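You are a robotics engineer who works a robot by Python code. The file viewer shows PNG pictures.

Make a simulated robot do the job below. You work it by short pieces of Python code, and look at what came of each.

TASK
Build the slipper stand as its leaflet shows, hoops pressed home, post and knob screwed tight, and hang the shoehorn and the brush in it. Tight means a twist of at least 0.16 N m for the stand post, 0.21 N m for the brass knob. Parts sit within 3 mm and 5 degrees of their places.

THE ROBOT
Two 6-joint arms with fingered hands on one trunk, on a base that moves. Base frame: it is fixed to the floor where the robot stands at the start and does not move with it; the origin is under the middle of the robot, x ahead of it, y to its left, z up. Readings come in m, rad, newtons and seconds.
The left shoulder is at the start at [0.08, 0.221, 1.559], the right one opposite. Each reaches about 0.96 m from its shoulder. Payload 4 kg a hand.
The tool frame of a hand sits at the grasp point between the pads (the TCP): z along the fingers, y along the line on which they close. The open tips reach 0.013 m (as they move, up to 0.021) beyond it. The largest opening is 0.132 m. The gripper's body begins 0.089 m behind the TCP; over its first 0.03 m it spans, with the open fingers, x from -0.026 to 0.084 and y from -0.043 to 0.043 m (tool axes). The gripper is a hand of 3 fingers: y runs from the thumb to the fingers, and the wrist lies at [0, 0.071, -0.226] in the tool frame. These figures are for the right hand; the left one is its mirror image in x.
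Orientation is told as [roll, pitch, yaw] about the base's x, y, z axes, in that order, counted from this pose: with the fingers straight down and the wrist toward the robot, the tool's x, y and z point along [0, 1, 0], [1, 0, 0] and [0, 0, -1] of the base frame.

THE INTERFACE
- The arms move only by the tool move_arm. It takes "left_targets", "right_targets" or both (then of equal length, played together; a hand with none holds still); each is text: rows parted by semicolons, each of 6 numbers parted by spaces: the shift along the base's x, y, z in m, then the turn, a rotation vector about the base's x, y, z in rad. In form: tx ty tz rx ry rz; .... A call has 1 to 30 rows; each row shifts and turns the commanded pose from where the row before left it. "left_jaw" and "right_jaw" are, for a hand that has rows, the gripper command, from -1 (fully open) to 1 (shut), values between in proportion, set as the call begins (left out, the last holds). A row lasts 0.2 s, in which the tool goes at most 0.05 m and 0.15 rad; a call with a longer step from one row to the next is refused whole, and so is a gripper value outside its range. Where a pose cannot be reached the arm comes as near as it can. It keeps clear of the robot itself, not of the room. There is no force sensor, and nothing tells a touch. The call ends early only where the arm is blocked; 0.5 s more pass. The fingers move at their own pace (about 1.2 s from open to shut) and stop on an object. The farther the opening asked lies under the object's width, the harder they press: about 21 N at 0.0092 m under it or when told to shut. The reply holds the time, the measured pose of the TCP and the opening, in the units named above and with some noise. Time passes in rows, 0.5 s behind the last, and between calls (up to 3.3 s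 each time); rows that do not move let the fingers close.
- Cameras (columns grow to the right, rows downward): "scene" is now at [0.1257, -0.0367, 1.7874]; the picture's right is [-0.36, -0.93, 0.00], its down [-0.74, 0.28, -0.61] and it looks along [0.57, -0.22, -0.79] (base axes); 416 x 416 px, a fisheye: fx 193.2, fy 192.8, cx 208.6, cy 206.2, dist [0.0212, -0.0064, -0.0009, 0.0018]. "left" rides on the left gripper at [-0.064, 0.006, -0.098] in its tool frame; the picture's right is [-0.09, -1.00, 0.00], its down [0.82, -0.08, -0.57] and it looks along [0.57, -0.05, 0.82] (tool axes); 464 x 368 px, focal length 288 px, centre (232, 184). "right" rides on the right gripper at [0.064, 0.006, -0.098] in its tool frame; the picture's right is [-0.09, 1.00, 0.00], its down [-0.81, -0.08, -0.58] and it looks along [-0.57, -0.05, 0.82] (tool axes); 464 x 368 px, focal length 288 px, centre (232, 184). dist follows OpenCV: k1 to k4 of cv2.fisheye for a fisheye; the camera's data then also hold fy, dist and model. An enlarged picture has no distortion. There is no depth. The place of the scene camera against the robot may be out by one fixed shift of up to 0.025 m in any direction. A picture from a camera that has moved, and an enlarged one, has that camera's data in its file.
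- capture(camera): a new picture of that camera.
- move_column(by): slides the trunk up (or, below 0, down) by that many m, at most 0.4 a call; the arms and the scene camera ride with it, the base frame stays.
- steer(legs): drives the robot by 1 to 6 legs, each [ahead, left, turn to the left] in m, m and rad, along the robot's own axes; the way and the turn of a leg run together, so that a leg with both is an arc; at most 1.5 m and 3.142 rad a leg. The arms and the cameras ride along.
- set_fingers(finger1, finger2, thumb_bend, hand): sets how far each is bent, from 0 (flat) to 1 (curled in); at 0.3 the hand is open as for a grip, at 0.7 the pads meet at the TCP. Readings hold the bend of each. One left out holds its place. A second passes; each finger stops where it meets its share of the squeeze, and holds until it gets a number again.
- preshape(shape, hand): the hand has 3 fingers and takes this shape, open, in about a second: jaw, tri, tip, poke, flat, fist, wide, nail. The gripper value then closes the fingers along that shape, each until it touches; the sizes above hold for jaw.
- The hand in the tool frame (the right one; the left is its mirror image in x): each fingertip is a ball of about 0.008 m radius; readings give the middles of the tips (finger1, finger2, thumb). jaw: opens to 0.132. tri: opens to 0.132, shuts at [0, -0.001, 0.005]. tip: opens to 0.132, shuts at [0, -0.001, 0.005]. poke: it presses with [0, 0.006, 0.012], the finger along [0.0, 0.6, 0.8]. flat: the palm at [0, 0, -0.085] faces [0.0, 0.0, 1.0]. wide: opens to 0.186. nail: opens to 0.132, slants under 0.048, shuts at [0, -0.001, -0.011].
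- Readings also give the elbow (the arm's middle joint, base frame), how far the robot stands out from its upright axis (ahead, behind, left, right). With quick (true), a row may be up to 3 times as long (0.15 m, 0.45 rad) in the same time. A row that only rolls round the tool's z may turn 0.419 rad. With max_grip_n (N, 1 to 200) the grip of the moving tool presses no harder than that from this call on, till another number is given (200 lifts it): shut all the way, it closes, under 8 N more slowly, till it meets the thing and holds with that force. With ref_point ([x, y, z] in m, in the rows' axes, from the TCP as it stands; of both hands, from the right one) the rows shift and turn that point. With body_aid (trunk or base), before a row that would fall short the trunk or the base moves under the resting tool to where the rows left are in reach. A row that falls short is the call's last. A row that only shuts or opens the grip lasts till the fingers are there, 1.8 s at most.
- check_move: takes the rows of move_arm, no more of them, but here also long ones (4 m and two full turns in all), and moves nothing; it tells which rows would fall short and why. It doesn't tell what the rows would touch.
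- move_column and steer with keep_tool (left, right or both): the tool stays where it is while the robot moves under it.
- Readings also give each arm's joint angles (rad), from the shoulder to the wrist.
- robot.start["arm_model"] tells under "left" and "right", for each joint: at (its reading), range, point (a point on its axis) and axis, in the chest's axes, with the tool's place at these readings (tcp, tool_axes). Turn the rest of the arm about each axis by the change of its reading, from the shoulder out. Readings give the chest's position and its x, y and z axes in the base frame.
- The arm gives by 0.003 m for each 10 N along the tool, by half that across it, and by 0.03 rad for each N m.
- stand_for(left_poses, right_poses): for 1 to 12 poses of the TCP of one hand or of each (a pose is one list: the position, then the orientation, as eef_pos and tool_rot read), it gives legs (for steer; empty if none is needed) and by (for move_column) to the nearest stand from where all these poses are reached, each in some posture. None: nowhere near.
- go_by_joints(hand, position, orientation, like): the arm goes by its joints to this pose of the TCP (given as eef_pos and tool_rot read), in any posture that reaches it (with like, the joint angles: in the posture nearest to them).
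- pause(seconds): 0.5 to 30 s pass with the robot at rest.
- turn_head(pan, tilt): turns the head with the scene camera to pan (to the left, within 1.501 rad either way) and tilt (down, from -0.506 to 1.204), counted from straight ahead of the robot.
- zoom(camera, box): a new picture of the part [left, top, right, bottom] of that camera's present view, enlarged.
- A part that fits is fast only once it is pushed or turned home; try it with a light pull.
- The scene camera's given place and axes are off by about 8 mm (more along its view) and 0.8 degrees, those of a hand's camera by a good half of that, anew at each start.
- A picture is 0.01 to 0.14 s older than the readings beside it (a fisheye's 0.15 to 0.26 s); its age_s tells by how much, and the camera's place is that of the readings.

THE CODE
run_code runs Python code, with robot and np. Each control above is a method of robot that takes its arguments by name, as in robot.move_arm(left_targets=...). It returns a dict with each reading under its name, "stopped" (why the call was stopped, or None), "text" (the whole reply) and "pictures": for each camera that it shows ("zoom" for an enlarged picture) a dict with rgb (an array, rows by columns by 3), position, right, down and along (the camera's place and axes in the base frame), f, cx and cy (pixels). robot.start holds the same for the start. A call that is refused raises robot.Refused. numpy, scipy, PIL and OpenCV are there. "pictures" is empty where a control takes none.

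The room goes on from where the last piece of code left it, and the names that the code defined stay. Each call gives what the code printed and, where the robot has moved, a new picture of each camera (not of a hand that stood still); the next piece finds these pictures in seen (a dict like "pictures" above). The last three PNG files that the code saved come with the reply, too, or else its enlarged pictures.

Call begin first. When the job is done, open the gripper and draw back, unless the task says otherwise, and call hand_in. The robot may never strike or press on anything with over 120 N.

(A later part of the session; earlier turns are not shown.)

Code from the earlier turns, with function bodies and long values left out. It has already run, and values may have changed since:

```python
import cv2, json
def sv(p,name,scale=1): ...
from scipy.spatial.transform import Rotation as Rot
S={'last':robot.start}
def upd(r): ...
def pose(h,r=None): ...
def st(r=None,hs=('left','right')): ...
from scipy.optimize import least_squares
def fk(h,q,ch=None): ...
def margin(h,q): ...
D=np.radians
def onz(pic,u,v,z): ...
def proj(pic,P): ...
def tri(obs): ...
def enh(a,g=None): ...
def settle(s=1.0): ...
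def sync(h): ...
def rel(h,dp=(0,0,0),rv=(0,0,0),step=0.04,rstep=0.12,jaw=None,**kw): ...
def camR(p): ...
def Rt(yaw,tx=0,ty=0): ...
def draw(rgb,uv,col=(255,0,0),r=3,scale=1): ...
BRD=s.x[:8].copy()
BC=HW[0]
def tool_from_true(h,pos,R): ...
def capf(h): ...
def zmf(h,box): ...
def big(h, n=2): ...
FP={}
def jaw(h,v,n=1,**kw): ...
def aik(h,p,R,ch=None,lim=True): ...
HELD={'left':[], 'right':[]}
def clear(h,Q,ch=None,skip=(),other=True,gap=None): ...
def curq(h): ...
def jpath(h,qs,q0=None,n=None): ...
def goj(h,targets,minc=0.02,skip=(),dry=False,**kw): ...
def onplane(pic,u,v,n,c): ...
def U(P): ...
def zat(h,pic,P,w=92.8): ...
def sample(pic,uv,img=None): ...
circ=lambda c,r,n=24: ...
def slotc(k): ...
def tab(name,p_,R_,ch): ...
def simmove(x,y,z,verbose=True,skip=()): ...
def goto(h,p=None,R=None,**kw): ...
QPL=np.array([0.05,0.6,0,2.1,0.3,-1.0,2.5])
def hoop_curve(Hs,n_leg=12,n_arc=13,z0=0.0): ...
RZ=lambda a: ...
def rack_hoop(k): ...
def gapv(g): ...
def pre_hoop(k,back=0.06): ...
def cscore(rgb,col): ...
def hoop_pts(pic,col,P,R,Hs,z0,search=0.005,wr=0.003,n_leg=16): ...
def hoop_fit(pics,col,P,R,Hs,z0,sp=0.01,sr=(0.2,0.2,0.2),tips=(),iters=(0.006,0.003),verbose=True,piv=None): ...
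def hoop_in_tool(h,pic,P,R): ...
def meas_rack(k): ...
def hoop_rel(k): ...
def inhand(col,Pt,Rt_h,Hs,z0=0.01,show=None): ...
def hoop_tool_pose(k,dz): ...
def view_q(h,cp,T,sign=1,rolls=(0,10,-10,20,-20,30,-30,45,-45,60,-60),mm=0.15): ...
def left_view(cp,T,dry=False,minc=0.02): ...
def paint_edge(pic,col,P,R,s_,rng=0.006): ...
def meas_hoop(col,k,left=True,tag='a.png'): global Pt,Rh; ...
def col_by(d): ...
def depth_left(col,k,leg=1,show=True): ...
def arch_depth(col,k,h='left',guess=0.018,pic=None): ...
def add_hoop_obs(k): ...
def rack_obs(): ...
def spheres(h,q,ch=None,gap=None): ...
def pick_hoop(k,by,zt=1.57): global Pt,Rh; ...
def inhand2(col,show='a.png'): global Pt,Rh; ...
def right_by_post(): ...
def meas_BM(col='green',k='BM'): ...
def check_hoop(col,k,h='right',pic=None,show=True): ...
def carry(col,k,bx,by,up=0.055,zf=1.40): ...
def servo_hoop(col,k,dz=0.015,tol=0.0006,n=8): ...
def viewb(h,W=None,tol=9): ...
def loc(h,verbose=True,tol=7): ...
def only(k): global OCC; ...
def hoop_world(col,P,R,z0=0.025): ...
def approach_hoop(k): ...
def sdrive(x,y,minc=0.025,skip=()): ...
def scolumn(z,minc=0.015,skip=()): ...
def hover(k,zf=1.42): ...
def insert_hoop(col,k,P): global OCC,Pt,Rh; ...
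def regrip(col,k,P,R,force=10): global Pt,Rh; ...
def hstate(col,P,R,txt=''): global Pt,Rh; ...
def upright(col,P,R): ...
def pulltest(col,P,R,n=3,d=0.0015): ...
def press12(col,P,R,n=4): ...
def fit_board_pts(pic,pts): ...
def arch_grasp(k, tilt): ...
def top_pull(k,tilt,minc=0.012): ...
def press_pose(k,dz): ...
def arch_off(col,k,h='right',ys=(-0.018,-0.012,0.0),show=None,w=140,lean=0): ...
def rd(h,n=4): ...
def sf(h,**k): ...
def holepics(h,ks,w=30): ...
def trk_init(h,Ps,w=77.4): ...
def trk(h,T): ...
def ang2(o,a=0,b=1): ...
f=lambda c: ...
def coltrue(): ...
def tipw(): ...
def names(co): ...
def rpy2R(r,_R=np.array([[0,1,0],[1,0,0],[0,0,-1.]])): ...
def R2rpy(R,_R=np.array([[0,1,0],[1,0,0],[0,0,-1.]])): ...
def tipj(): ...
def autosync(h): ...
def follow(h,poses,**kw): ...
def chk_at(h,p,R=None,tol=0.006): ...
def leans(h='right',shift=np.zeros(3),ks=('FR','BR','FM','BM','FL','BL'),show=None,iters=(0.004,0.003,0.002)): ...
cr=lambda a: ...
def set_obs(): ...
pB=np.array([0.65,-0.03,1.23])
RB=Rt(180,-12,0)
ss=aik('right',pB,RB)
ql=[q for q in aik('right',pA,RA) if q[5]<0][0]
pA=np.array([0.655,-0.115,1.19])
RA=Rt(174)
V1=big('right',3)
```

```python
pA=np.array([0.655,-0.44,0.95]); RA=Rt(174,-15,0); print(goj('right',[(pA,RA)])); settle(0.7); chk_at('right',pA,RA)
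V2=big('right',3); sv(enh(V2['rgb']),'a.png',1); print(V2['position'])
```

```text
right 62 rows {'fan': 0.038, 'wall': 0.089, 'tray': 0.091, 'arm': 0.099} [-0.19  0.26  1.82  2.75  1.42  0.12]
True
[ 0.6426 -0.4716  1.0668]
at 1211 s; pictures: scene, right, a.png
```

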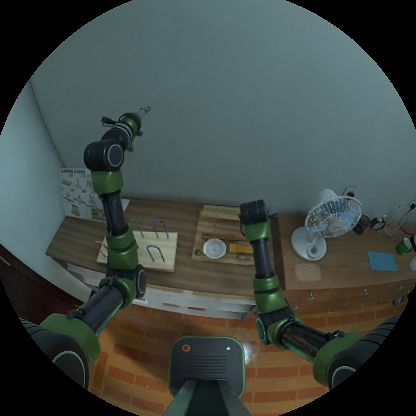

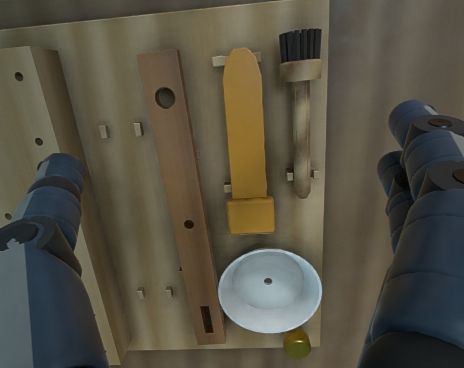

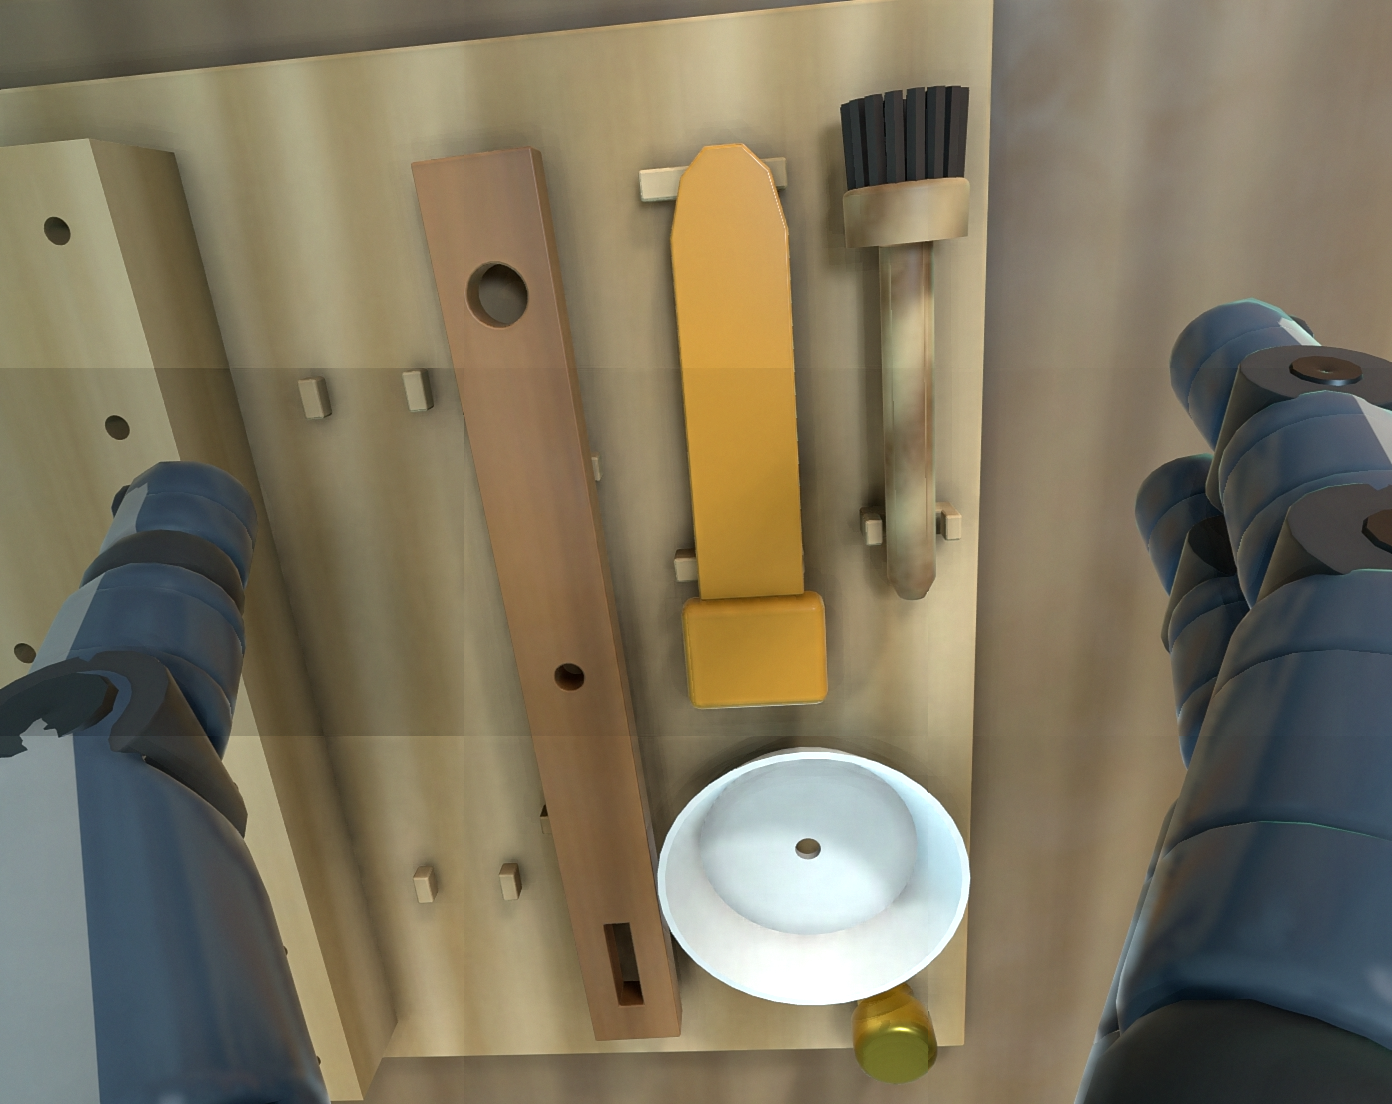

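```python
PTS={'bar_c':((677.5,179.5),(569,676.5)),'bar_e1':((692,595),(596,1040)),'bar_e2':((773,587),(680,1036)),
'sl1':((704,472),(604,924)),'sl2':((731,470),(630,923)),'sl3':((716,558),(619,1005)),'sl4':((740,556),(643,1004)),
'dish_h':((905,395),(808,849)),'knob_t':((979,591),(896,1057)),'sh1':((806,217),(693,707)),'sh2':((949,205),(825,701)),'br_tip':((1056,60),(913,594)),'tray':((1031,598),(963,1045))}
W3={}
for k,(a_1,a_2) in PTS.items():
    P,e=tri([(V1,*a_1),(V2,*a_2)]); W3[k]=P; print(k,np.round(P,4),e,np.round(U(P),4))
print(FP)
zb=W3['bar_c'][2]
for k,uv in {'e3':(413,163),'e4':(531,148),'bh':(497,294),'bhL':(466,294),'bhR':(528,294),'cL':(554,677),'cR':(584,676)}.items(): W3[k]=onz(V2,*uv,zb); print(k,np.round(W3[k],4))
```

```text
bar_c [ 0.716  -0.3559  0.8273] [0.0002, 0.0002] [ 0.7503 -0.2765  0.8273]
bar_e1 [ 0.7415 -0.2052  0.8259] [0.0, 0.0] [ 0.7593 -0.1239  0.8259]
bar_e2 [ 0.7097 -0.2031  0.8261] [0.0001, 0.0001] [ 0.7275 -0.1253  0.8261]
sl1 [ 0.7265 -0.2587  0.8266] [0.0001, 0.0001] [ 0.7502 -0.1787  0.8266]
sl2 [ 0.717 -0.258  0.827] [0.0, 0.0] [ 0.7407 -0.179   0.827 ]
sl3 [ 0.7291 -0.2211  0.8263] [0.0001, 0.0001] [ 0.7487 -0.1411  0.8263]
sl4 [ 0.72   -0.2205  0.8266] [0.0002, 0.0002] [ 0.7396 -0.1415  0.8266]
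dish_h [ 0.652  -0.2671  0.8108] [0.0, 0.0] [ 0.677  -0.1951  0.8108]
knob_t [ 0.6327 -0.1918  0.8337] [0.0, 0.0] [ 0.6497 -0.1223  0.8337]
sh1 [ 0.6802 -0.3374  0.824 ] [0.0003, 0.0003] [ 0.7126 -0.262   0.824 ]
sh2 [ 0.6382 -0.3332  0.8248] [0.0001, 0.0001] [ 0.6705 -0.2623  0.8248]
br_tip [ 0.608  -0.3655  0.8252] [0.0005, 0.0005] [ 0.644  -0.2977  0.8252]
tray [ 0.6047 -0.1626  0.8073] [0.0004, 0.0004] [ 0.6187 -0.0963  0.8073]
{'dishhole': array([ 0.6531, -0.2679,  0.8124]), 'barC': array([ 0.7196, -0.3556,  0.8284]), 'barBrush': array([ 0.7077, -0.4699,  0.8285]), 'barSlot': array([ 0.7315, -0.2414,  0.8285]), 'postLong': array([ 0.7522, -0.5023,  0.8251]), 'postShort': array([ 0.7799, -0.2239,  0.8256]), 'trayFL': array([ 0.6105, -0.1583,  0.7944]), 'trayFR': array([ 0.5716, -0.5211,  0.805 ]), 'blueF_L': array([ 0.8409, -0.227 ,  0.8422]), 'blueF_R': array([ 0.8355, -0.2771,  0.842 ]), 'pinkF_L': array([ 0.8293, -0.3415,  0.8415]), 'pinkF_R': array([ 0.8233, -0.3913,  0.8423]), 'greenF_L': array([ 0.8166, -0.4559,  0.8424]), 'greenB_L': array([ 0.891 , -0.2322,  0.8419]), 'greenB_R': array([ 0.8852, -0.2821,  0.8424]), 'blueB_R': array([ 0.8731, -0.3966,  0.8421]), 'hornTip': array([ 0.6438, -0.4956,  0.8205]), 'brushTip': array([ 0.6087, -0.3632,  0.8242]), 'knobTop': array([ 0.6348, -0.19  ,  0.8279]), 'blockL': array([ 0.8282, -0.2059,  0.841 ]), 'barcorner': array([ 0.719 , -0.2069,  0.8292]), 'barcorner2': array([ 0.7176, -0.5039,  0.8327]), 'bluetop': array([ 0.8452, -0.2489,  0.9604]), 'pinktop': array([ 0.8138, -0.3632,  0.9706])}
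e3 [ 0.7217 -0.5066  0.8273]
e4 [ 0.6907 -0.5043  0.8273]
bh [ 0.7085 -0.4713  0.8273]
bhL [ 0.7169 -0.4728  0.8273]
bhR [ 0.7002 -0.4698  0.8273]
cL [ 0.7206 -0.3564  0.8273]
cR [ 0.7112 -0.3552  0.8273]
at 1211 s; pictures: none, as the robot has not moved
```

```python
def nearq(h,p,R,q=None,ch=None):
    q=curq(h) if q is None else q; ss=[s for s in aik(h,p,R,ch) if np.abs(s-q).max()<2.6 and (s[5]*q[5]>0 or abs(q[5])<0.3)]
    return min(ss,key=lambda s:np.abs(s-q).sum()) if ss else None
def nq(h,p,R,ch=None):
    ss=[s for s in aik(h,p,R,ch) if s[5]<0]; return ss[0] if ss else None
q1=[s for s in aik('right',[0.62,-0.33,1.0],Rt(174,-8,0)) if s[5]>0]; q2=nq('right',[0.62,-0.33,1.0],Rt(174,-8,0)); q3=nq('right',[0.718,-0.356,0.90],Rt(176.3)); print(q1,q2,q3)
goj('right',[q1[0],q2,q3],dry=True)
```

```text
[array([-0.3896,  0.3123,  0.    ,  1.9403,  2.728 ,  1.6342,  0.2821])] [-0.3896  0.3123  0.      1.9403 -0.4135 -1.634  -2.8595] [-0.2097  0.4003  0.      1.4995 -0.1836 -1.2252 -2.8673]
right 75 rows {'arm': 0.035, 'tray': 0.046, 'rack': 0.046, 'table': 0.083} [-0.21  0.4   1.5  -0.18 -1.23 -2.87]
at 1211 s; pictures: none, as the robot has not moved
```

```python
QPL2=np.array(QPL,float); QPL2[0]=0.3; QPL2[1]=0.7
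if goj('left',[QPL2],minc=0.05):
    settle(0.5)
    q3=nq('right',[0.718,-0.356,0.93],Rt(176.3))
    print(goj('right',[q1[0],q2,q3],minc=0.05)); settle(0.7); st()
```

```text
left 6 rows {'wall': 0.141, 'hoopFR': 0.15, 'hoopFM': 0.154, 'post': 0.156} [ 0.3  0.7  2.1  0.3 -1.   2.5]
right 74 rows {'rack': 0.075, 'tray': 0.076, 'table': 0.113, 'hoopFR': 0.113} [-0.21  0.42  1.56 -0.18 -1.3  -2.88]
True
left [0.7713, 0.1628, 1.402] [-0.956, 0.915, 2.478] gap 0.132 q [0.312, 0.689, 0.0, 2.122, 0.316, -1.009, 2.499]
right [0.7179, -0.3544, 0.9282] [0.003, 0.0, 3.074] gap 0.1316 q [-0.22, 0.414, 0.0, 1.566, -0.192, -1.304, -2.873]
t 1232.5 stopped None base [0.0604, -0.2418, 0.003] chest [0.0669, -0.2389, 1.3813]
at 1233 s; pictures: scene, right, left
```

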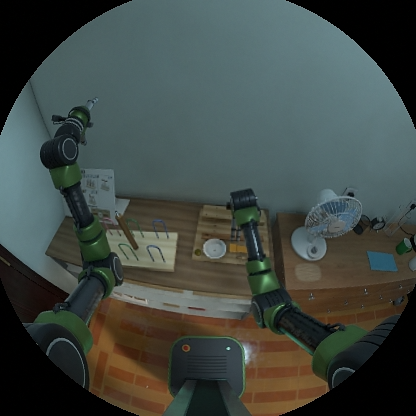

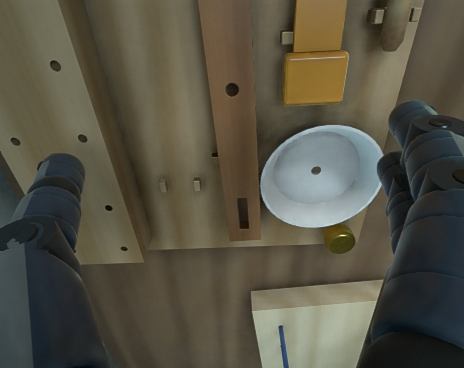

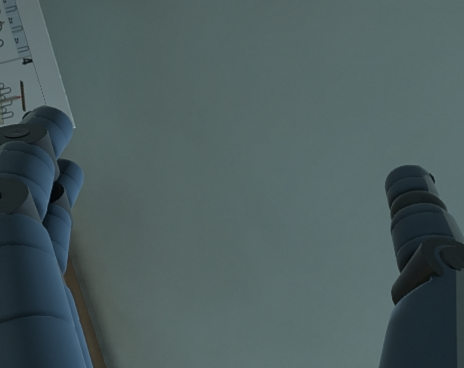

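```python
jaw('right',gapv(0.042)); RB=Rt(176.3); pB=np.array([0.7185,-0.356,0.852]); goto('right',pB,RB,step=0.015); settle(0.7); chk_at('right',pB,RB); st(); print(S['last']['right_fingertips'])
V3=big('right',3); sv(enh(V3['rgb']),'a.png',1)
```

```text
left [0.7713, 0.1628, 1.402] [-0.956, 0.915, 2.478] gap 0.132 q [0.312, 0.689, 0.0, 2.122, 0.316, -1.009, 2.499]
right [0.7173, -0.3557, 0.8521] [0.003, 0.0, 3.074] gap 0.042 q [-0.218, 0.368, 0.0, 1.41, -0.204, -1.107, -2.833]
t 1237.0 stopped None base [0.0604, -0.2418, 0.003] chest [0.0669, -0.2389, 1.3813]
[[0.0129, 0.029, 0.005], [-0.0119, 0.0292, 0.0049], [0.0001, -0.0301, 0.0042]]
at 1237 s; pictures: scene, right, a.png
```

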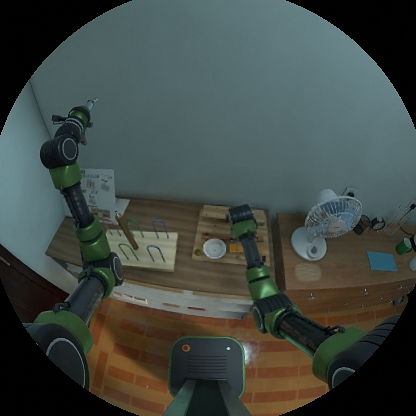

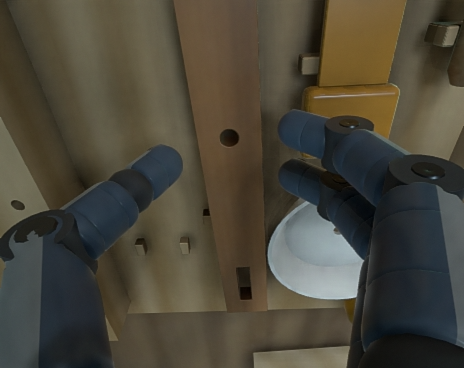

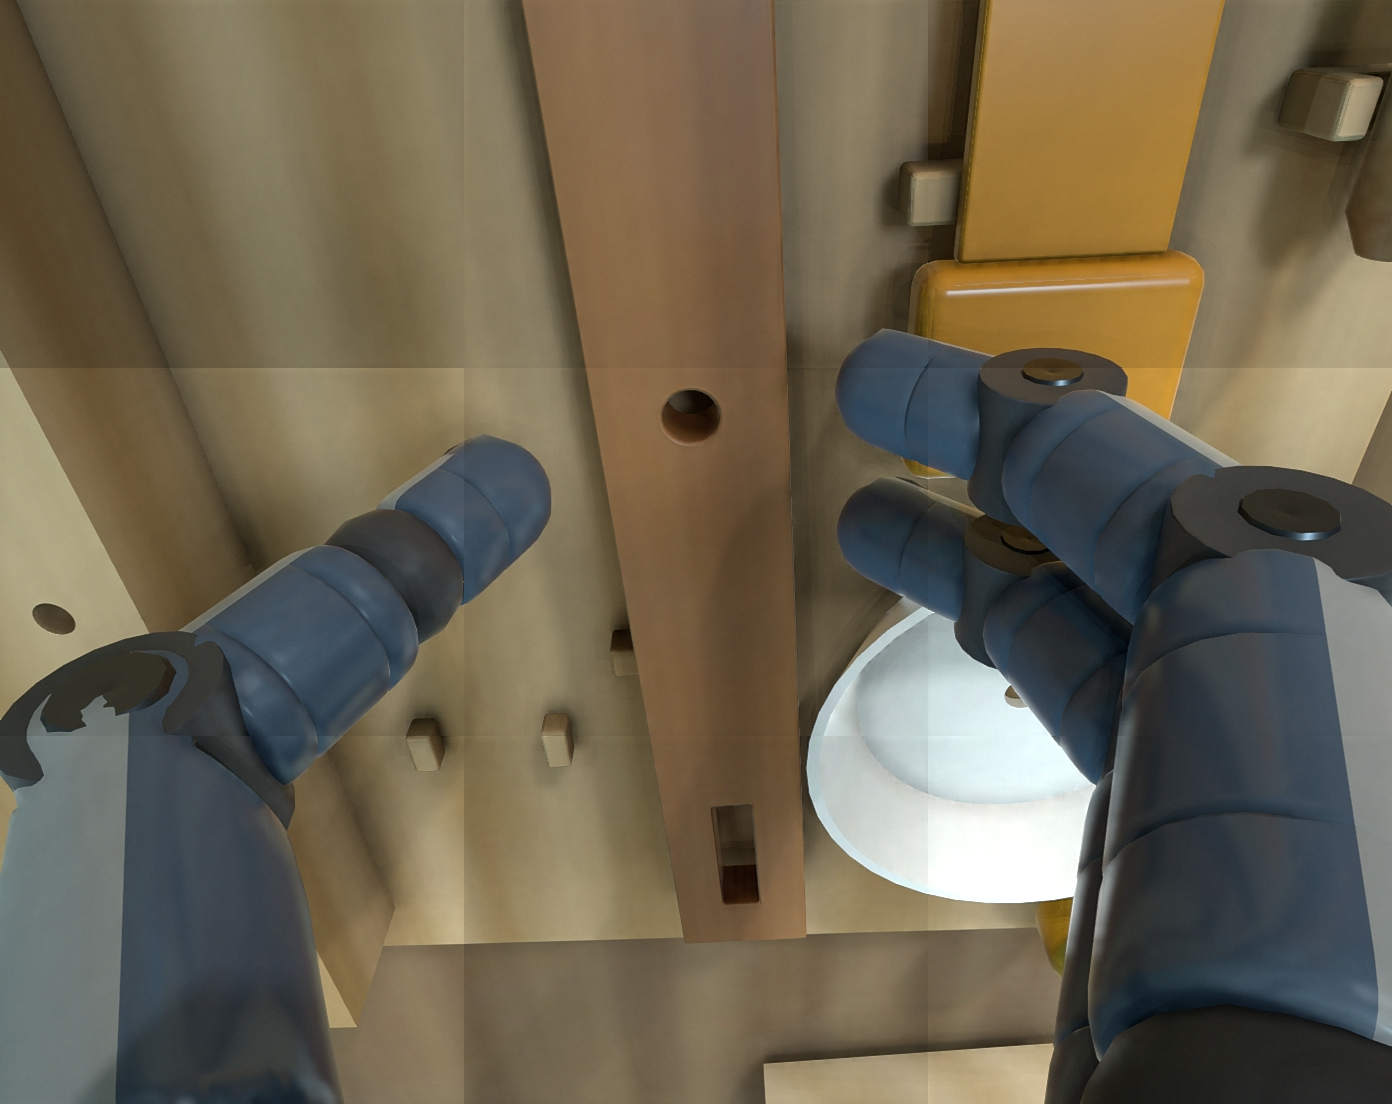

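```python
pt_,Rt_=tool_from_true('right',V3['position'],camR(V3))
def intool(pic,u,v,ax,val,T_=None):
    p_,R_=T_ or tool_from_true('right',pic['position'],camR(pic)); n_=R_[:,ax]; return R_.T@(onplane(pic,u,v,n_,n_@p_+val)-p_)
print('knuckle',np.round(intool(V3,1053,380,0,0.021),4),'knuckle2',np.round(intool(V3,1290,515,0,0.022),4))
print('link lower edge',[np.round(intool(V3,u,v,0,0.012),4) for u,v in ((880,330),(985,355),(836,390))])
for k,uv,z_ in (('hole',(691,416.5),0.827),('hL',(661,417),0.827),('hR',(721,416),0.827),('slotA',(731,805),0.827),('slotB',(742,903),0.827),('barL',(587,370),0.827),('barR',(787,370),0.827),('head',(917,290),0.8235),('head2',(900,462),0.8235),('blade',(962,200),0.82),('rest',(908,190),0.816)):
    P=onz(V3,*uv,z_); print(k,np.round(P,4),np.round(Rt_.T@(P-pt_),4))
print(tri([(V1,677.5,179.5),(V2,569,676.5),(V3,691,416.5)]))
# thickness from the slot's far wall
Pf=onz(V3,742,903,0.827); n_=Rt_[:,0]; print('thick',Pf[2]-onplane(V3,740,865,n_,n_@Pf)[2])
```

```text
knuckle [ 0.021   0.0431 -0.0164] knuckle2 [ 0.022   0.0512 -0.0469]
link lower edge [array([0.012, 0.032, 0.026]), array([0.012 , 0.0447, 0.013 ]), array([0.012 , 0.0223, 0.0051])]
hole [ 0.7174 -0.3549  0.827 ] [-0.0003  0.0012  0.0262]
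hL [ 0.7224 -0.3556  0.827 ] [ 0.     -0.0038  0.0262]
hR [ 0.7125 -0.3542  0.827 ] [-0.0007  0.0062  0.0262]
slotA [ 0.7235 -0.2566  0.827 ] [-0.0988  0.0016  0.0258]
slotB [ 0.7257 -0.2184  0.827 ] [-0.137   0.002   0.0257]
barL [ 0.7327 -0.3655  0.827 ] [ 0.0093 -0.0148  0.0262]
barR [ 0.7008 -0.3606  0.827 ] [0.0065 0.0173 0.0262]
head [ 0.6793 -0.3693  0.8235] [0.0166 0.0382 0.0297]
head2 [ 0.6825 -0.339   0.8235] [-0.0139  0.037   0.0296]
blade [ 0.6717 -0.3809  0.82  ] [0.0287 0.0451 0.0332]
rest [ 0.679  -0.3826  0.816 ] [0.0299 0.0377 0.0372]
(array([ 0.7165, -0.3556,  0.8272]), [0.0005, 0.0006, 0.001])
thick 0.011216062640926228
at 1237 s; pictures: none, as the robot has not moved
```

```python
def hole_c(pic,u,v,r,dark=True):
    # ellipse fit of a rim: radial edges from (u,v), r in px
    g=cv2.GaussianBlur(pic['rgb'].astype(np.float32),(0,0),1.0); c=np.array([u,v],float)
    for it in range(3):
        pts=[]
        for t in np.linspace(0,2*np.pi,48,endpoint=False):
            rr=np.linspace(0.6*r,1.45*r,60); uv=c+rr[:,None]*[np.cos(t),np.sin(t)]; a=sample(pic,uv,g); gr=np.linalg.norm(np.gradient(a,axis=0),axis=1)
            ok=np.nonzero((gr[1:-1]>=gr[:-2])&(gr[1:-1]>=gr[2:])&(gr[1:-1]>0.45*gr.max()))[0]
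            if len(ok): pts.append(uv[ok[-1]+1])
        pts=np.array(pts,np.float32); keep=np.ones(len(pts),bool)
        for j in range(4):
            (cx,cy),(A_,B_),an=cv2.fitEllipse(pts[keep]); ca,sa=np.cos(D(an)),np.sin(D(an)); d=pts-[cx,cy]
            e=(np.hypot((d@[ca,sa])/(A_/2),(d@[-sa,ca])/(B_/2))-1)*r; keep=np.abs(e)<max(0.7,2*np.median(np.abs(e)))
        c=np.array([cx,cy])
    return c,pts[keep]
def bar_hole_tool(zt,guess=(0,0.001),show=None):
    p=capf('right'); T_=tool_from_true('right',p['position'],camR(p)); P=T_[0]+T_[1]@np.array([guess[0],guess[1],zt]); z=zat('right',p,P,90)
    u,v=proj(z,P); r=0.0045*z['f']/np.linalg.norm(P-z['position']); c,pts=hole_c(z,u,v,r)
    Q=np.array([intool(z,*x,2,zt) for x in pts]); s=least_squares(lambda x:np.hypot(Q[:,0]-x[0],Q[:,1]-x[1])-x[2],[*Q[:,:2].mean(0),0.0047])
    if show: sv(draw(enh(z['rgb']),pts,r=1),show,1.5)
    return s.x
rel('right',[0.0025,0,0]); settle(0.7); print(np.round(bar_hole_tool(0.0262,(0,0.0035),'a.png')*1000,2),pose('right')[0])
```

```text
[0.17 3.69 5.  ] [ 0.7205 -0.3556  0.8512]
at 1238 s; pictures: scene, right, a.png
```

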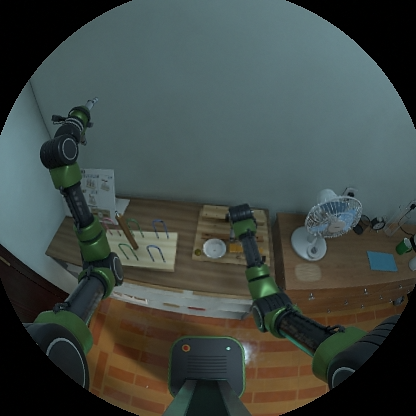

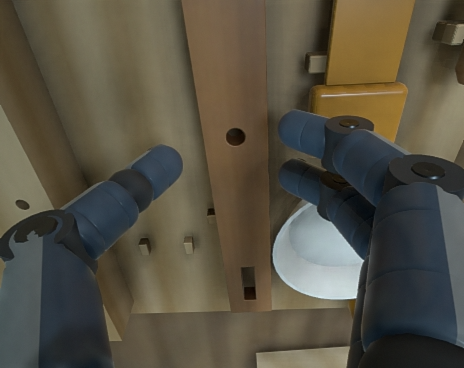

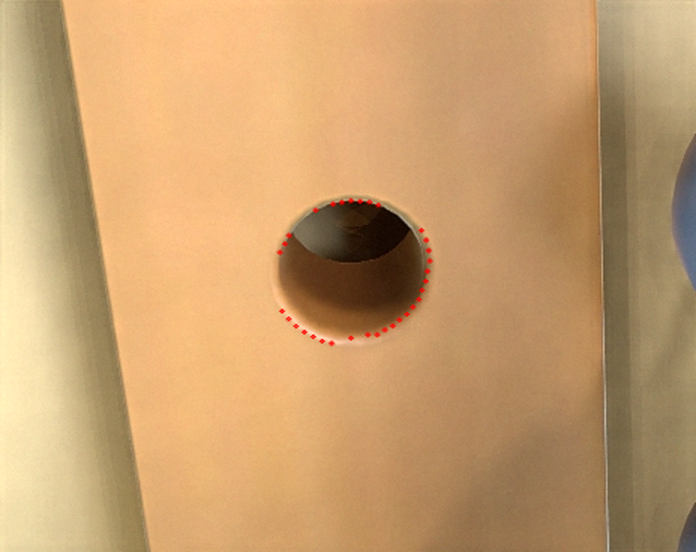

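```python
p0=pose('right')[0]
for d in (0.014,0.007,0.0045):
    col_by(-d); print(np.round((pose('right')[0]-p0)*1000,1),S['last']['right_fingertips'])
sv(enh(zmf('right',[130,60,400,274])['rgb']),'a.png',1.5)
r=jaw('right',1.0,max_grip_n=12); settle(0.5); st(); print(S['last']['right_fingertips'])
sv(enh(zmf('right',[130,60,400,274])['rgb']),'b.png',1.5)
```

```text
[  0.9   0.  -13. ] [[0.0129, 0.029, 0.005], [-0.0119, 0.0292, 0.0049], [0.0001, -0.0301, 0.0042]]
[ -0.2   0.  -20.9] [[0.0129, 0.029, 0.005], [-0.0119, 0.0292, 0.0049], [0.0001, -0.0301, 0.0042]]
[  0.5   0.  -25.3] [[0.0129, 0.029, 0.005], [-0.0119, 0.0292, 0.0049], [0.0001, -0.0301, 0.0042]]
left [0.7707, 0.163, 1.3774] [-0.956, 0.915, 2.478] gap 0.132 q [0.312, 0.691, 0.0, 2.121, 0.314, -1.009, 2.499]
right [0.721, -0.3556, 0.8258] [0.003, 0.0, 3.074] gap 0.0275 q [-0.216, 0.379, 0.0, 1.396, -0.204, -1.103, -2.833]
t 1244.2 stopped None base [0.0604, -0.2418, 0.003] chest [0.0667, -0.2381, 1.3577]
[[0.012, 0.0227, 0.0049], [-0.0115, 0.021, 0.005], [0.0003, -0.0223, 0.0038]]
at 1244 s; pictures: scene, right, left, a.png, b.png
```

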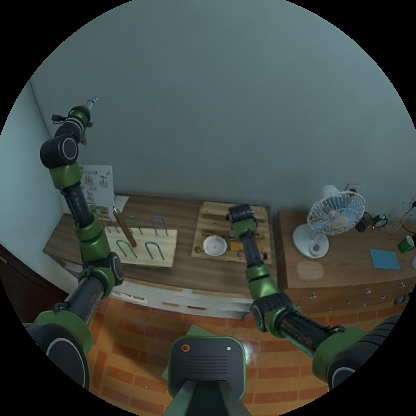

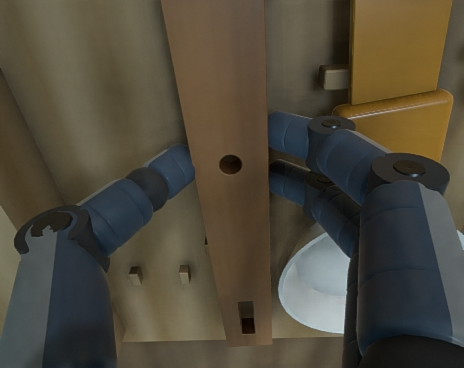

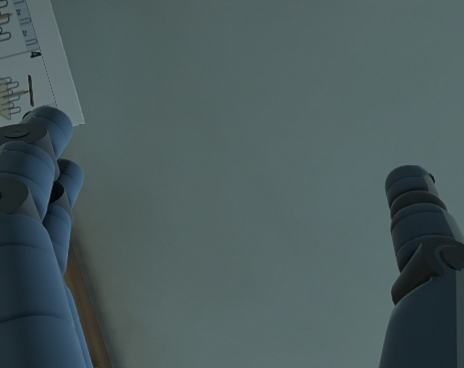

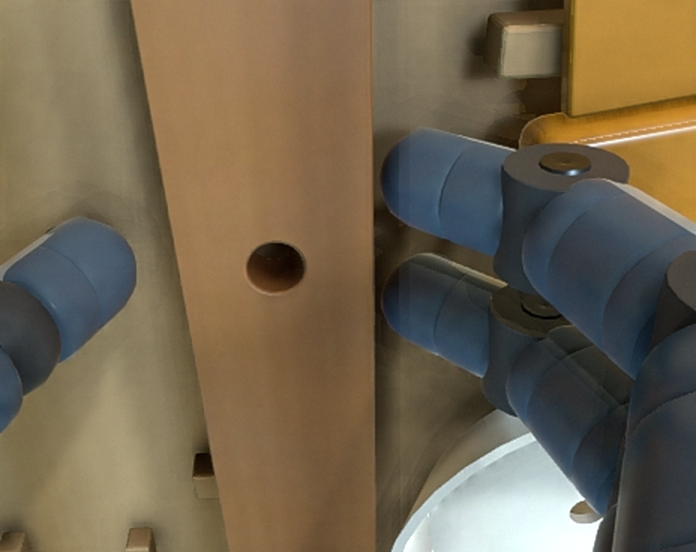

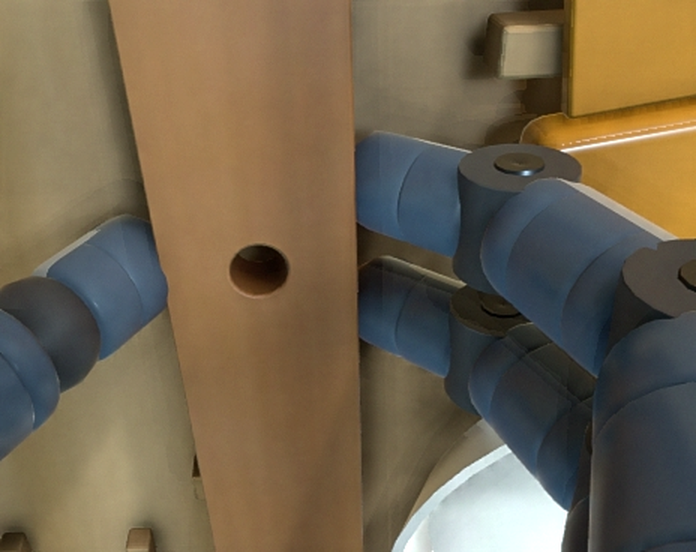

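```python
col_by(0.003); rel('right',[0.004,0,0.001],step=0.004); settle(0.3); col_by(0.012); col_by(0.06); st()
V4=big('right',3); sv(enh(V4['rgb']),'a.png',1)
```

```text
Traceback (most recent call last):
  File "code187", line 1, in <module>
    col_by(0.003); rel('right',[0.004,0,0.001],step=0.004); settle(0.3); col_by(0.012); col_by(0.06); st()
                                                            ~~~~~~^^^^^
  File "code13", line 5, in settle
    def settle(s=1.0): return upd(robot.pause(seconds=s))
                                  ~~~~~~~~~~~^^^^^^^^^^^
Refused: 0.3 is not a number from 0.5 to 30
at 1246 s; pictures: scene, right
```

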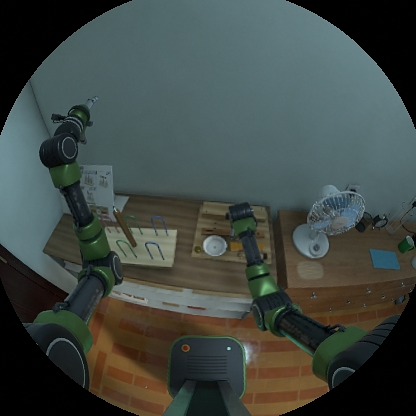

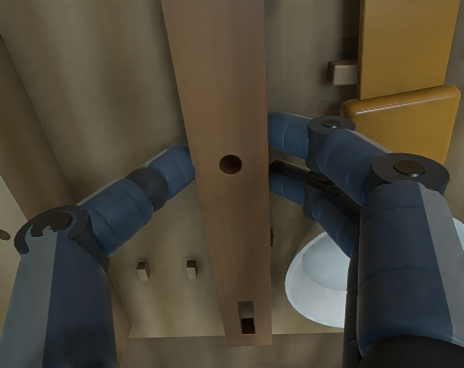

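```python
col_by(0.012); col_by(0.06); st()
V4=big('right',3); sv(enh(V4['rgb']),'a.png',1)
```

```text
left [0.7718, 0.1633, 1.4529] [-0.956, 0.916, 2.479] gap 0.132 q [0.312, 0.693, 0.0, 2.121, 0.314, -1.011, 2.499]
right [0.7255, -0.3559, 0.9018] [0.003, 0.0, 3.074] gap 0.0275 q [-0.215, 0.391, 0.0, 1.381, -0.204, -1.098, -2.834]
t 1249.8 stopped None base [0.0604, -0.2418, 0.003] chest [0.0671, -0.2394, 1.4302]
at 1250 s; pictures: scene, right, left, a.png
```

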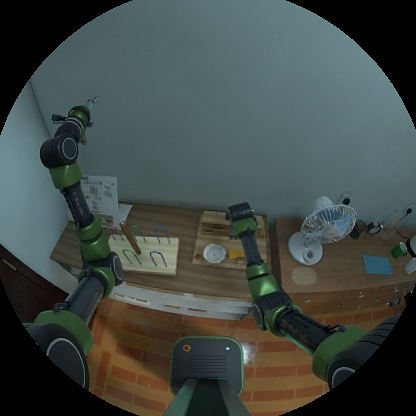

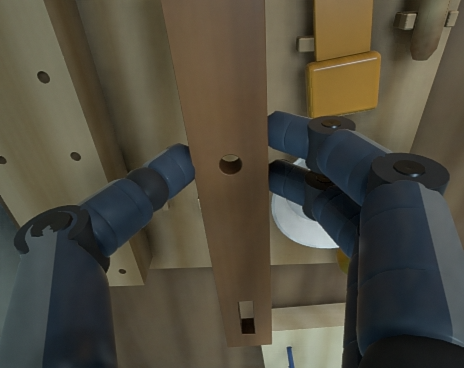

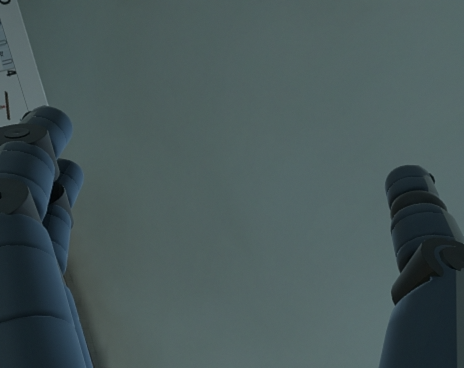

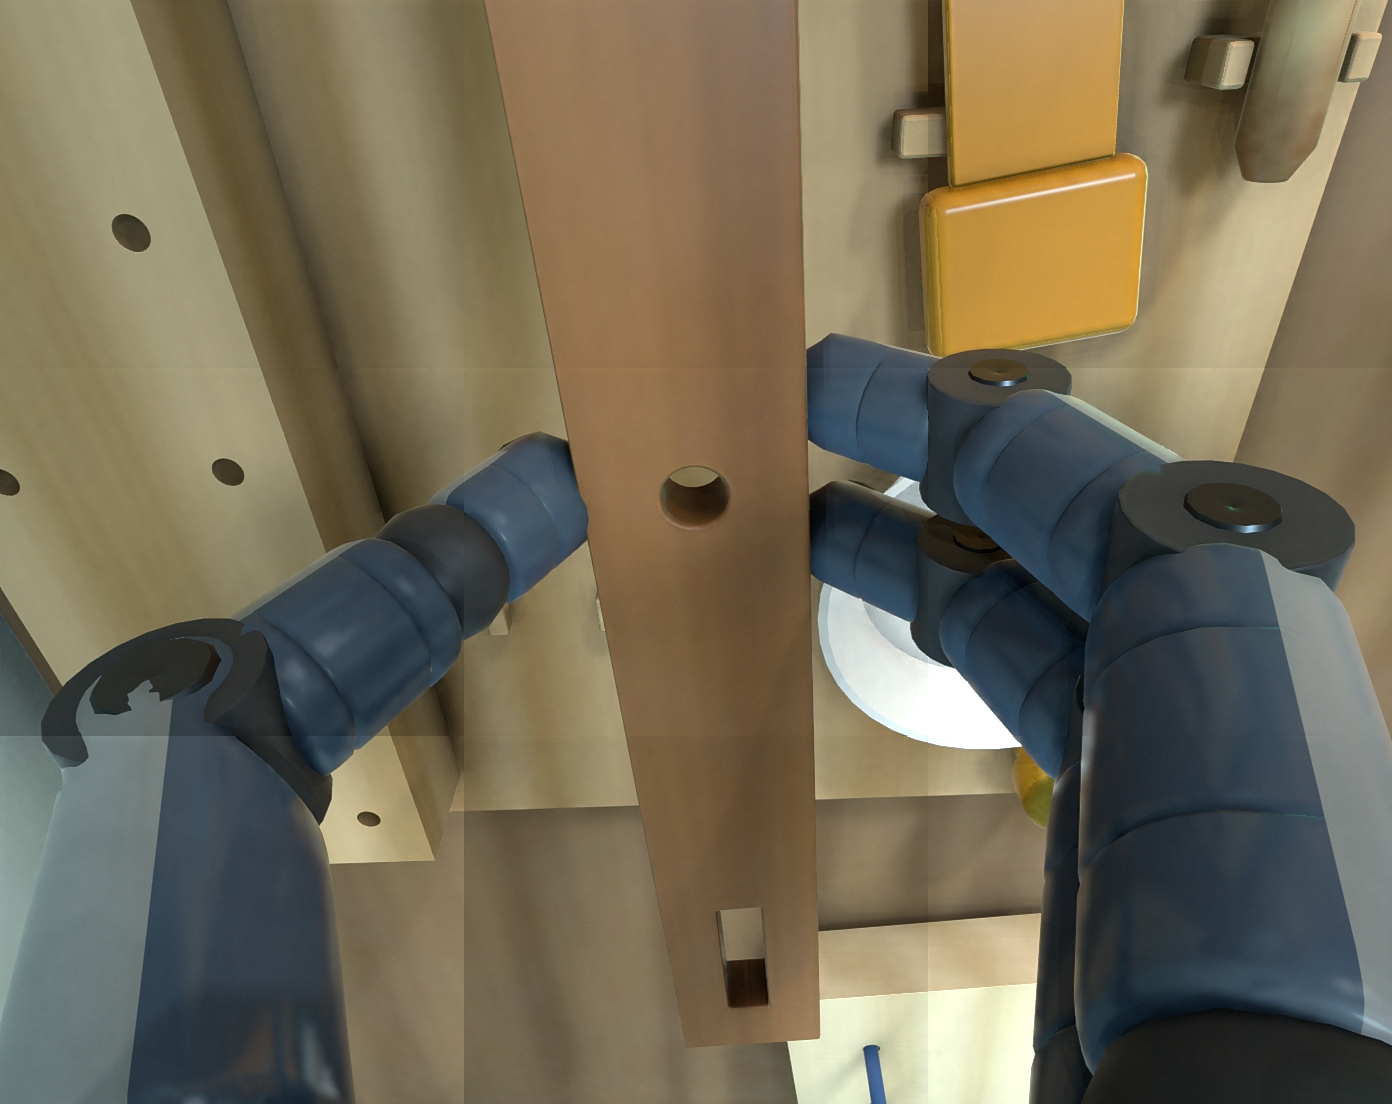

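```python
E={'e1':(686,1046),'e2':(819,1037),'s1':(717,909),'s2':(763,907),'s3':(728,1007),'s4':(769,1004),'l':(487,5),'r':(798,5),'l2':(566,425),'r2':(806,425)}
for k,uv in E.items(): print(k,np.round(intool(V4,*uv,2,0.0005)*1000,1))
print(np.round(bar_hole_tool(0.0005,(0,0.0),'a.png')*1000,2))
HELD['right']=[((x_,0,0.006),0.017) for x_ in np.linspace(-0.135,0.135,10)]
print(scolumn(1.582)); p_=pose('right')[0]
pA=np.array([0.66,-0.245,1.165]); RA=Rt(179.5); print(nearq('right',pA,RA)); print(goj('right',[(p_+[-0.02,0,0.06],Rt(177)),(pA,RA)])); settle(0.5); chk_at('right',pA,RA); st()
```

```text
e1 [-156.6  -14.     0.5]
e2 [-155.    18.6    0.5]
s1 [-100.2   -2.2    0.5]
s2 [-100.4    7.3    0.5]
s3 [-139.2   -2.5    0.5]
s4 [-138.7    7.1    0.5]
l [ 60.2 -14.5   0.5]
r [57.4 17.5  0.5]
l2 [ 12.2 -14.5   0.5]
r2 [ 9.4 17.7  0.5]
[-0.18  1.22  5.1 ]
sim {'r:tray': 0.058, 'r:rack': 0.089, 'r:table': 0.095, 'r:fan': 0.123}
True
[-0.4463  0.4007  0.      1.7009 -0.2858 -1.4592 -2.7511]
right 7 rows {'fan': 0.118, 'wall': 0.166, 'hoopBR': 0.176, 'post': 0.189} [-0.45  0.4   1.7  -0.29 -1.46 -2.75]
True
left [0.7707, 0.1639, 1.6043] [-0.957, 0.917, 2.477] gap 0.132 q [0.312, 0.696, 0.0, 2.122, 0.312, -1.014, 2.501]
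right [0.6582, -0.2418, 1.1631] [0.001, 0.002, 3.133] gap 0.0284 q [-0.459, 0.393, 0.0, 1.714, -0.295, -1.463, -2.742]
t 1255.2 stopped None base [0.0604, -0.2418, 0.003] chest [0.0675, -0.2387, 1.5822]
at 1255 s; pictures: scene, right, left, a.png
```

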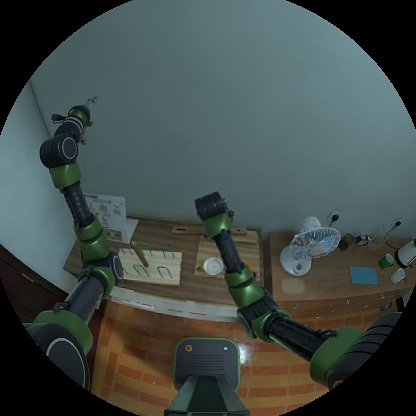

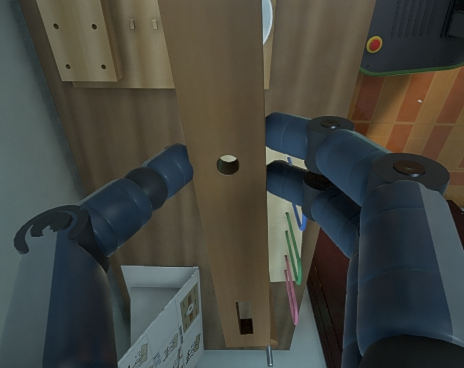

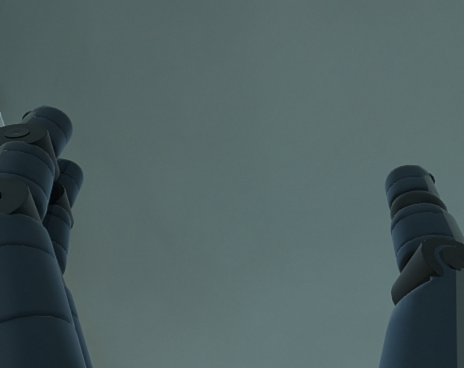

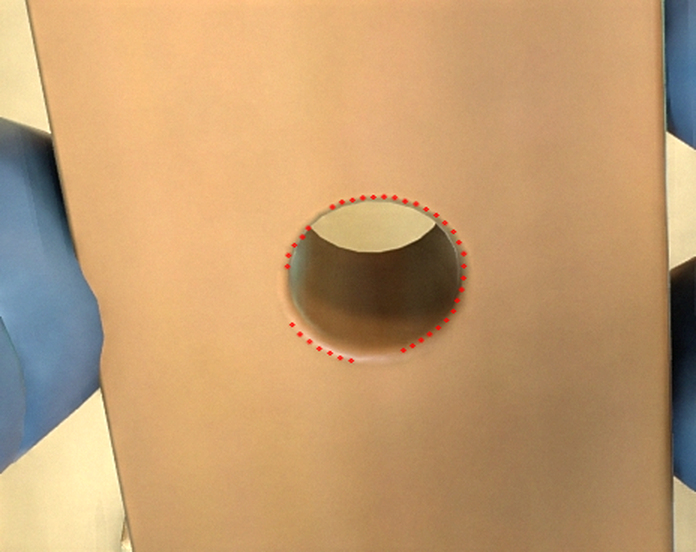

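```python
print(sdrive(0.04,0.09)); st()
print(np.round(bar_hole_tool(0.0005,(0,0.0))*1000,2))
TIP=np.array([BC[0],BC[1],1.099])
for cp_ in ([0.47,0.20,1.07],[0.48,0.25,1.06],[0.45,0.16,1.08],[0.5,0.3,1.07]):
    q=view_q('left',np.array(cp_),TIP+[0,0,-0.0]); print(cp_,None if q is None else (np.round(q,2),np.round(fk('left',q)[0],3),clear('left',[q])))
```

```text
sim {'r:post': 0.046, 'l:lwall': 0.142, 'r:leaf': 0.153, 'r:hoopBR': 0.177}
True
left [0.7554, 0.4955, 1.603] [-0.955, 0.917, 2.474] gap 0.132 q [0.312, 0.696, 0.0, 2.122, 0.312, -1.014, 2.501]
right [0.6407, 0.0885, 1.1639] [-0.001, 0.002, 3.132] gap 0.0284 q [-0.459, 0.393, 0.0, 1.714, -0.295, -1.463, -2.742]
t 1259.0 stopped None base [0.0459, 0.0924, -0.007] chest [0.0497, 0.0947, 1.5812]
[-0.21  0.15  4.91]
no view
[0.47, 0.2, 1.07] None
no view
[0.48, 0.25, 1.06] None
no view
[0.45, 0.16, 1.08] None
no view
[0.5, 0.3, 1.07] None
at 1259 s; pictures: scene, right, left, 2636_zoom.png
```

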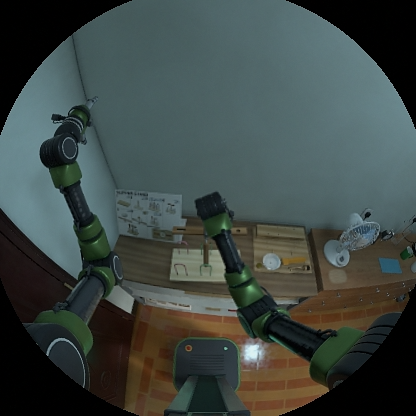

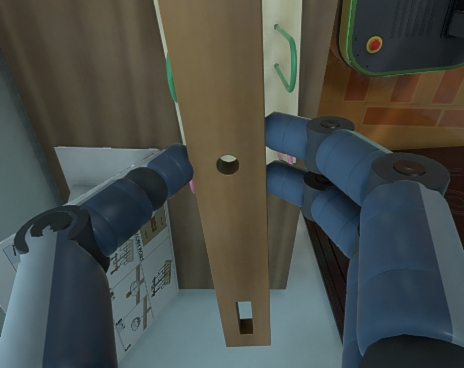

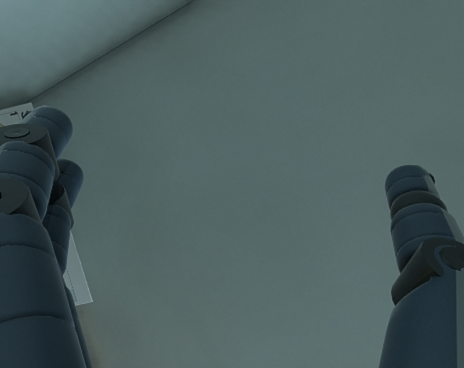

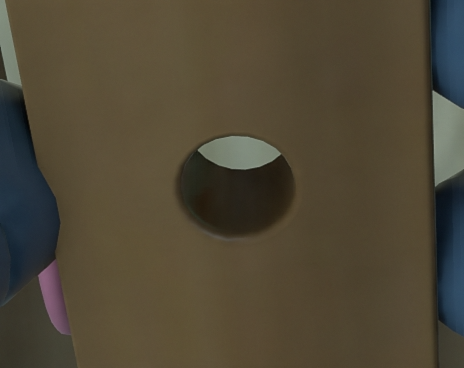

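```python
def find_view(h,T,dist=(0.14,0.24),az=(120,200),el=(-12,0),N=4000,minc=0.05,ch=None,seed=0,top=5,uvbox=(150,40,330,200),extra=None):
    rng=np.random.default_rng(seed); out=[]; q0=curq(h); T=np.array(T,float)
    for i in range(N):
        d=rng.uniform(*dist); a_=D(rng.uniform(*az)); e_=D(rng.uniform(*el)); cp_=T+d*np.array([np.cos(a_)*np.cos(e_),np.sin(a_)*np.cos(e_),np.sin(e_)])
        u,v=rng.uniform(uvbox[0],uvbox[2]),rng.uniform(uvbox[1],uvbox[3]); dc=np.array([(u-232)/287.5,(v-184)/287.5,1]); dc/=np.linalg.norm(dc); dw=(T-cp_)/d
        Rc=Rot.from_rotvec(dw*rng.uniform(-np.pi,np.pi)).as_matrix()@Rot.align_vectors([dw],[dc])[0].as_matrix()
        p_,R_=tool_from_true(h,cp_,Rc)
        for q in aik(h,p_,R_,ch):
            if q[5]<-0.3 and margin(h,q)>0.15: out.append((np.abs(q-q0)@[1,1,0,1,0.5,0.5,0.3],q,cp_,(u,v)))
    out.sort(key=lambda x:x[0]); res=[]
    for c_,q,cp_,uv in out[:400]:
        cl=clear(h,[q],ch)
        if min(cl.values())>minc and (extra is None or extra(q)):
            res.append((q,cp_)); print(round(c_,2),np.round(q,2),np.round(cp_,3),np.round(uv),cl)
            if len(res)>=top: break
    return res
VV=find_view('left',TIP+[0,0,0.003],az=(150,200),el=(-14,-3),dist=(0.15,0.28))
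```

```text
2.7 [-0.02 -0.47  0.    2.03  0.26 -0.9  -0.92] [0.39  0.211 1.081] [161. 101.] {'hoopFL': 0.059, 'arm': 0.101, 'hoopFM': 0.106, 'post': 0.124}
2.72 [ 0.22 -0.4   0.    1.9   0.67 -1.14 -1.09] [0.395 0.235 1.084] [157.  56.] {'hoopFL': 0.065, 'arm': 0.089, 'hoopFM': 0.106, 'post': 0.137}
2.81 [-0.04 -0.42  0.    2.08  0.17 -0.92 -1.42] [0.398 0.235 1.083] [210. 187.] {'hoopFL': 0.059, 'hoopFM': 0.107, 'arm': 0.108, 'post': 0.134}
2.87 [ 0.13 -0.34  0.    1.89  0.63 -1.24 -1.33] [0.386 0.218 1.081] [165. 189.] {'hoopFL': 0.076, 'hoopFM': 0.087, 'arm': 0.101, 'post': 0.124}
2.94 [-0.11 -0.45  0.    1.95  0.51 -0.86 -0.92] [0.382 0.166 1.086] [192. 158.] {'hoopFM': 0.071, 'hoopFL': 0.081, 'arm': 0.086, 'post': 0.12}
at 1259 s; pictures: none, as the robot has not moved
```

```python
RA=Rt(180+np.degrees(BRD[3])); pA=np.array([BC[0]-0.03,BC[1]+0.02,1.165]); goto('right',pA,RA,step=0.015); settle(0.5); chk_at('right',pA,RA)
col_by(-0.04); settle(0.5); st()
p=capf('right'); Z1=zat('right',p,TIP+[0,0,-0.012],150); sv(draw(enh(Z1['rgb']),proj(Z1,np.r_[circ(TIP,0.003,12),circ(TIP-[0,0,0.028],0.0134,24)]),r=1),'a.png',2)
```

```text
left [0.7543, 0.4941, 1.5654] [-0.954, 0.916, 2.476] gap 0.132 q [0.311, 0.696, 0.0, 2.121, 0.312, -1.014, 2.501]
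right [0.6072, 0.121, 1.1268] [-0.001, 0.002, 3.132] gap 0.0288 q [-0.55, 0.365, 0.0, 1.765, -0.347, -1.51, -2.676]
t 1263.0 stopped None base [0.0459, 0.0924, -0.007] chest [0.0491, 0.0953, 1.5404]
at 1263 s; pictures: scene, right, left, a.png
```

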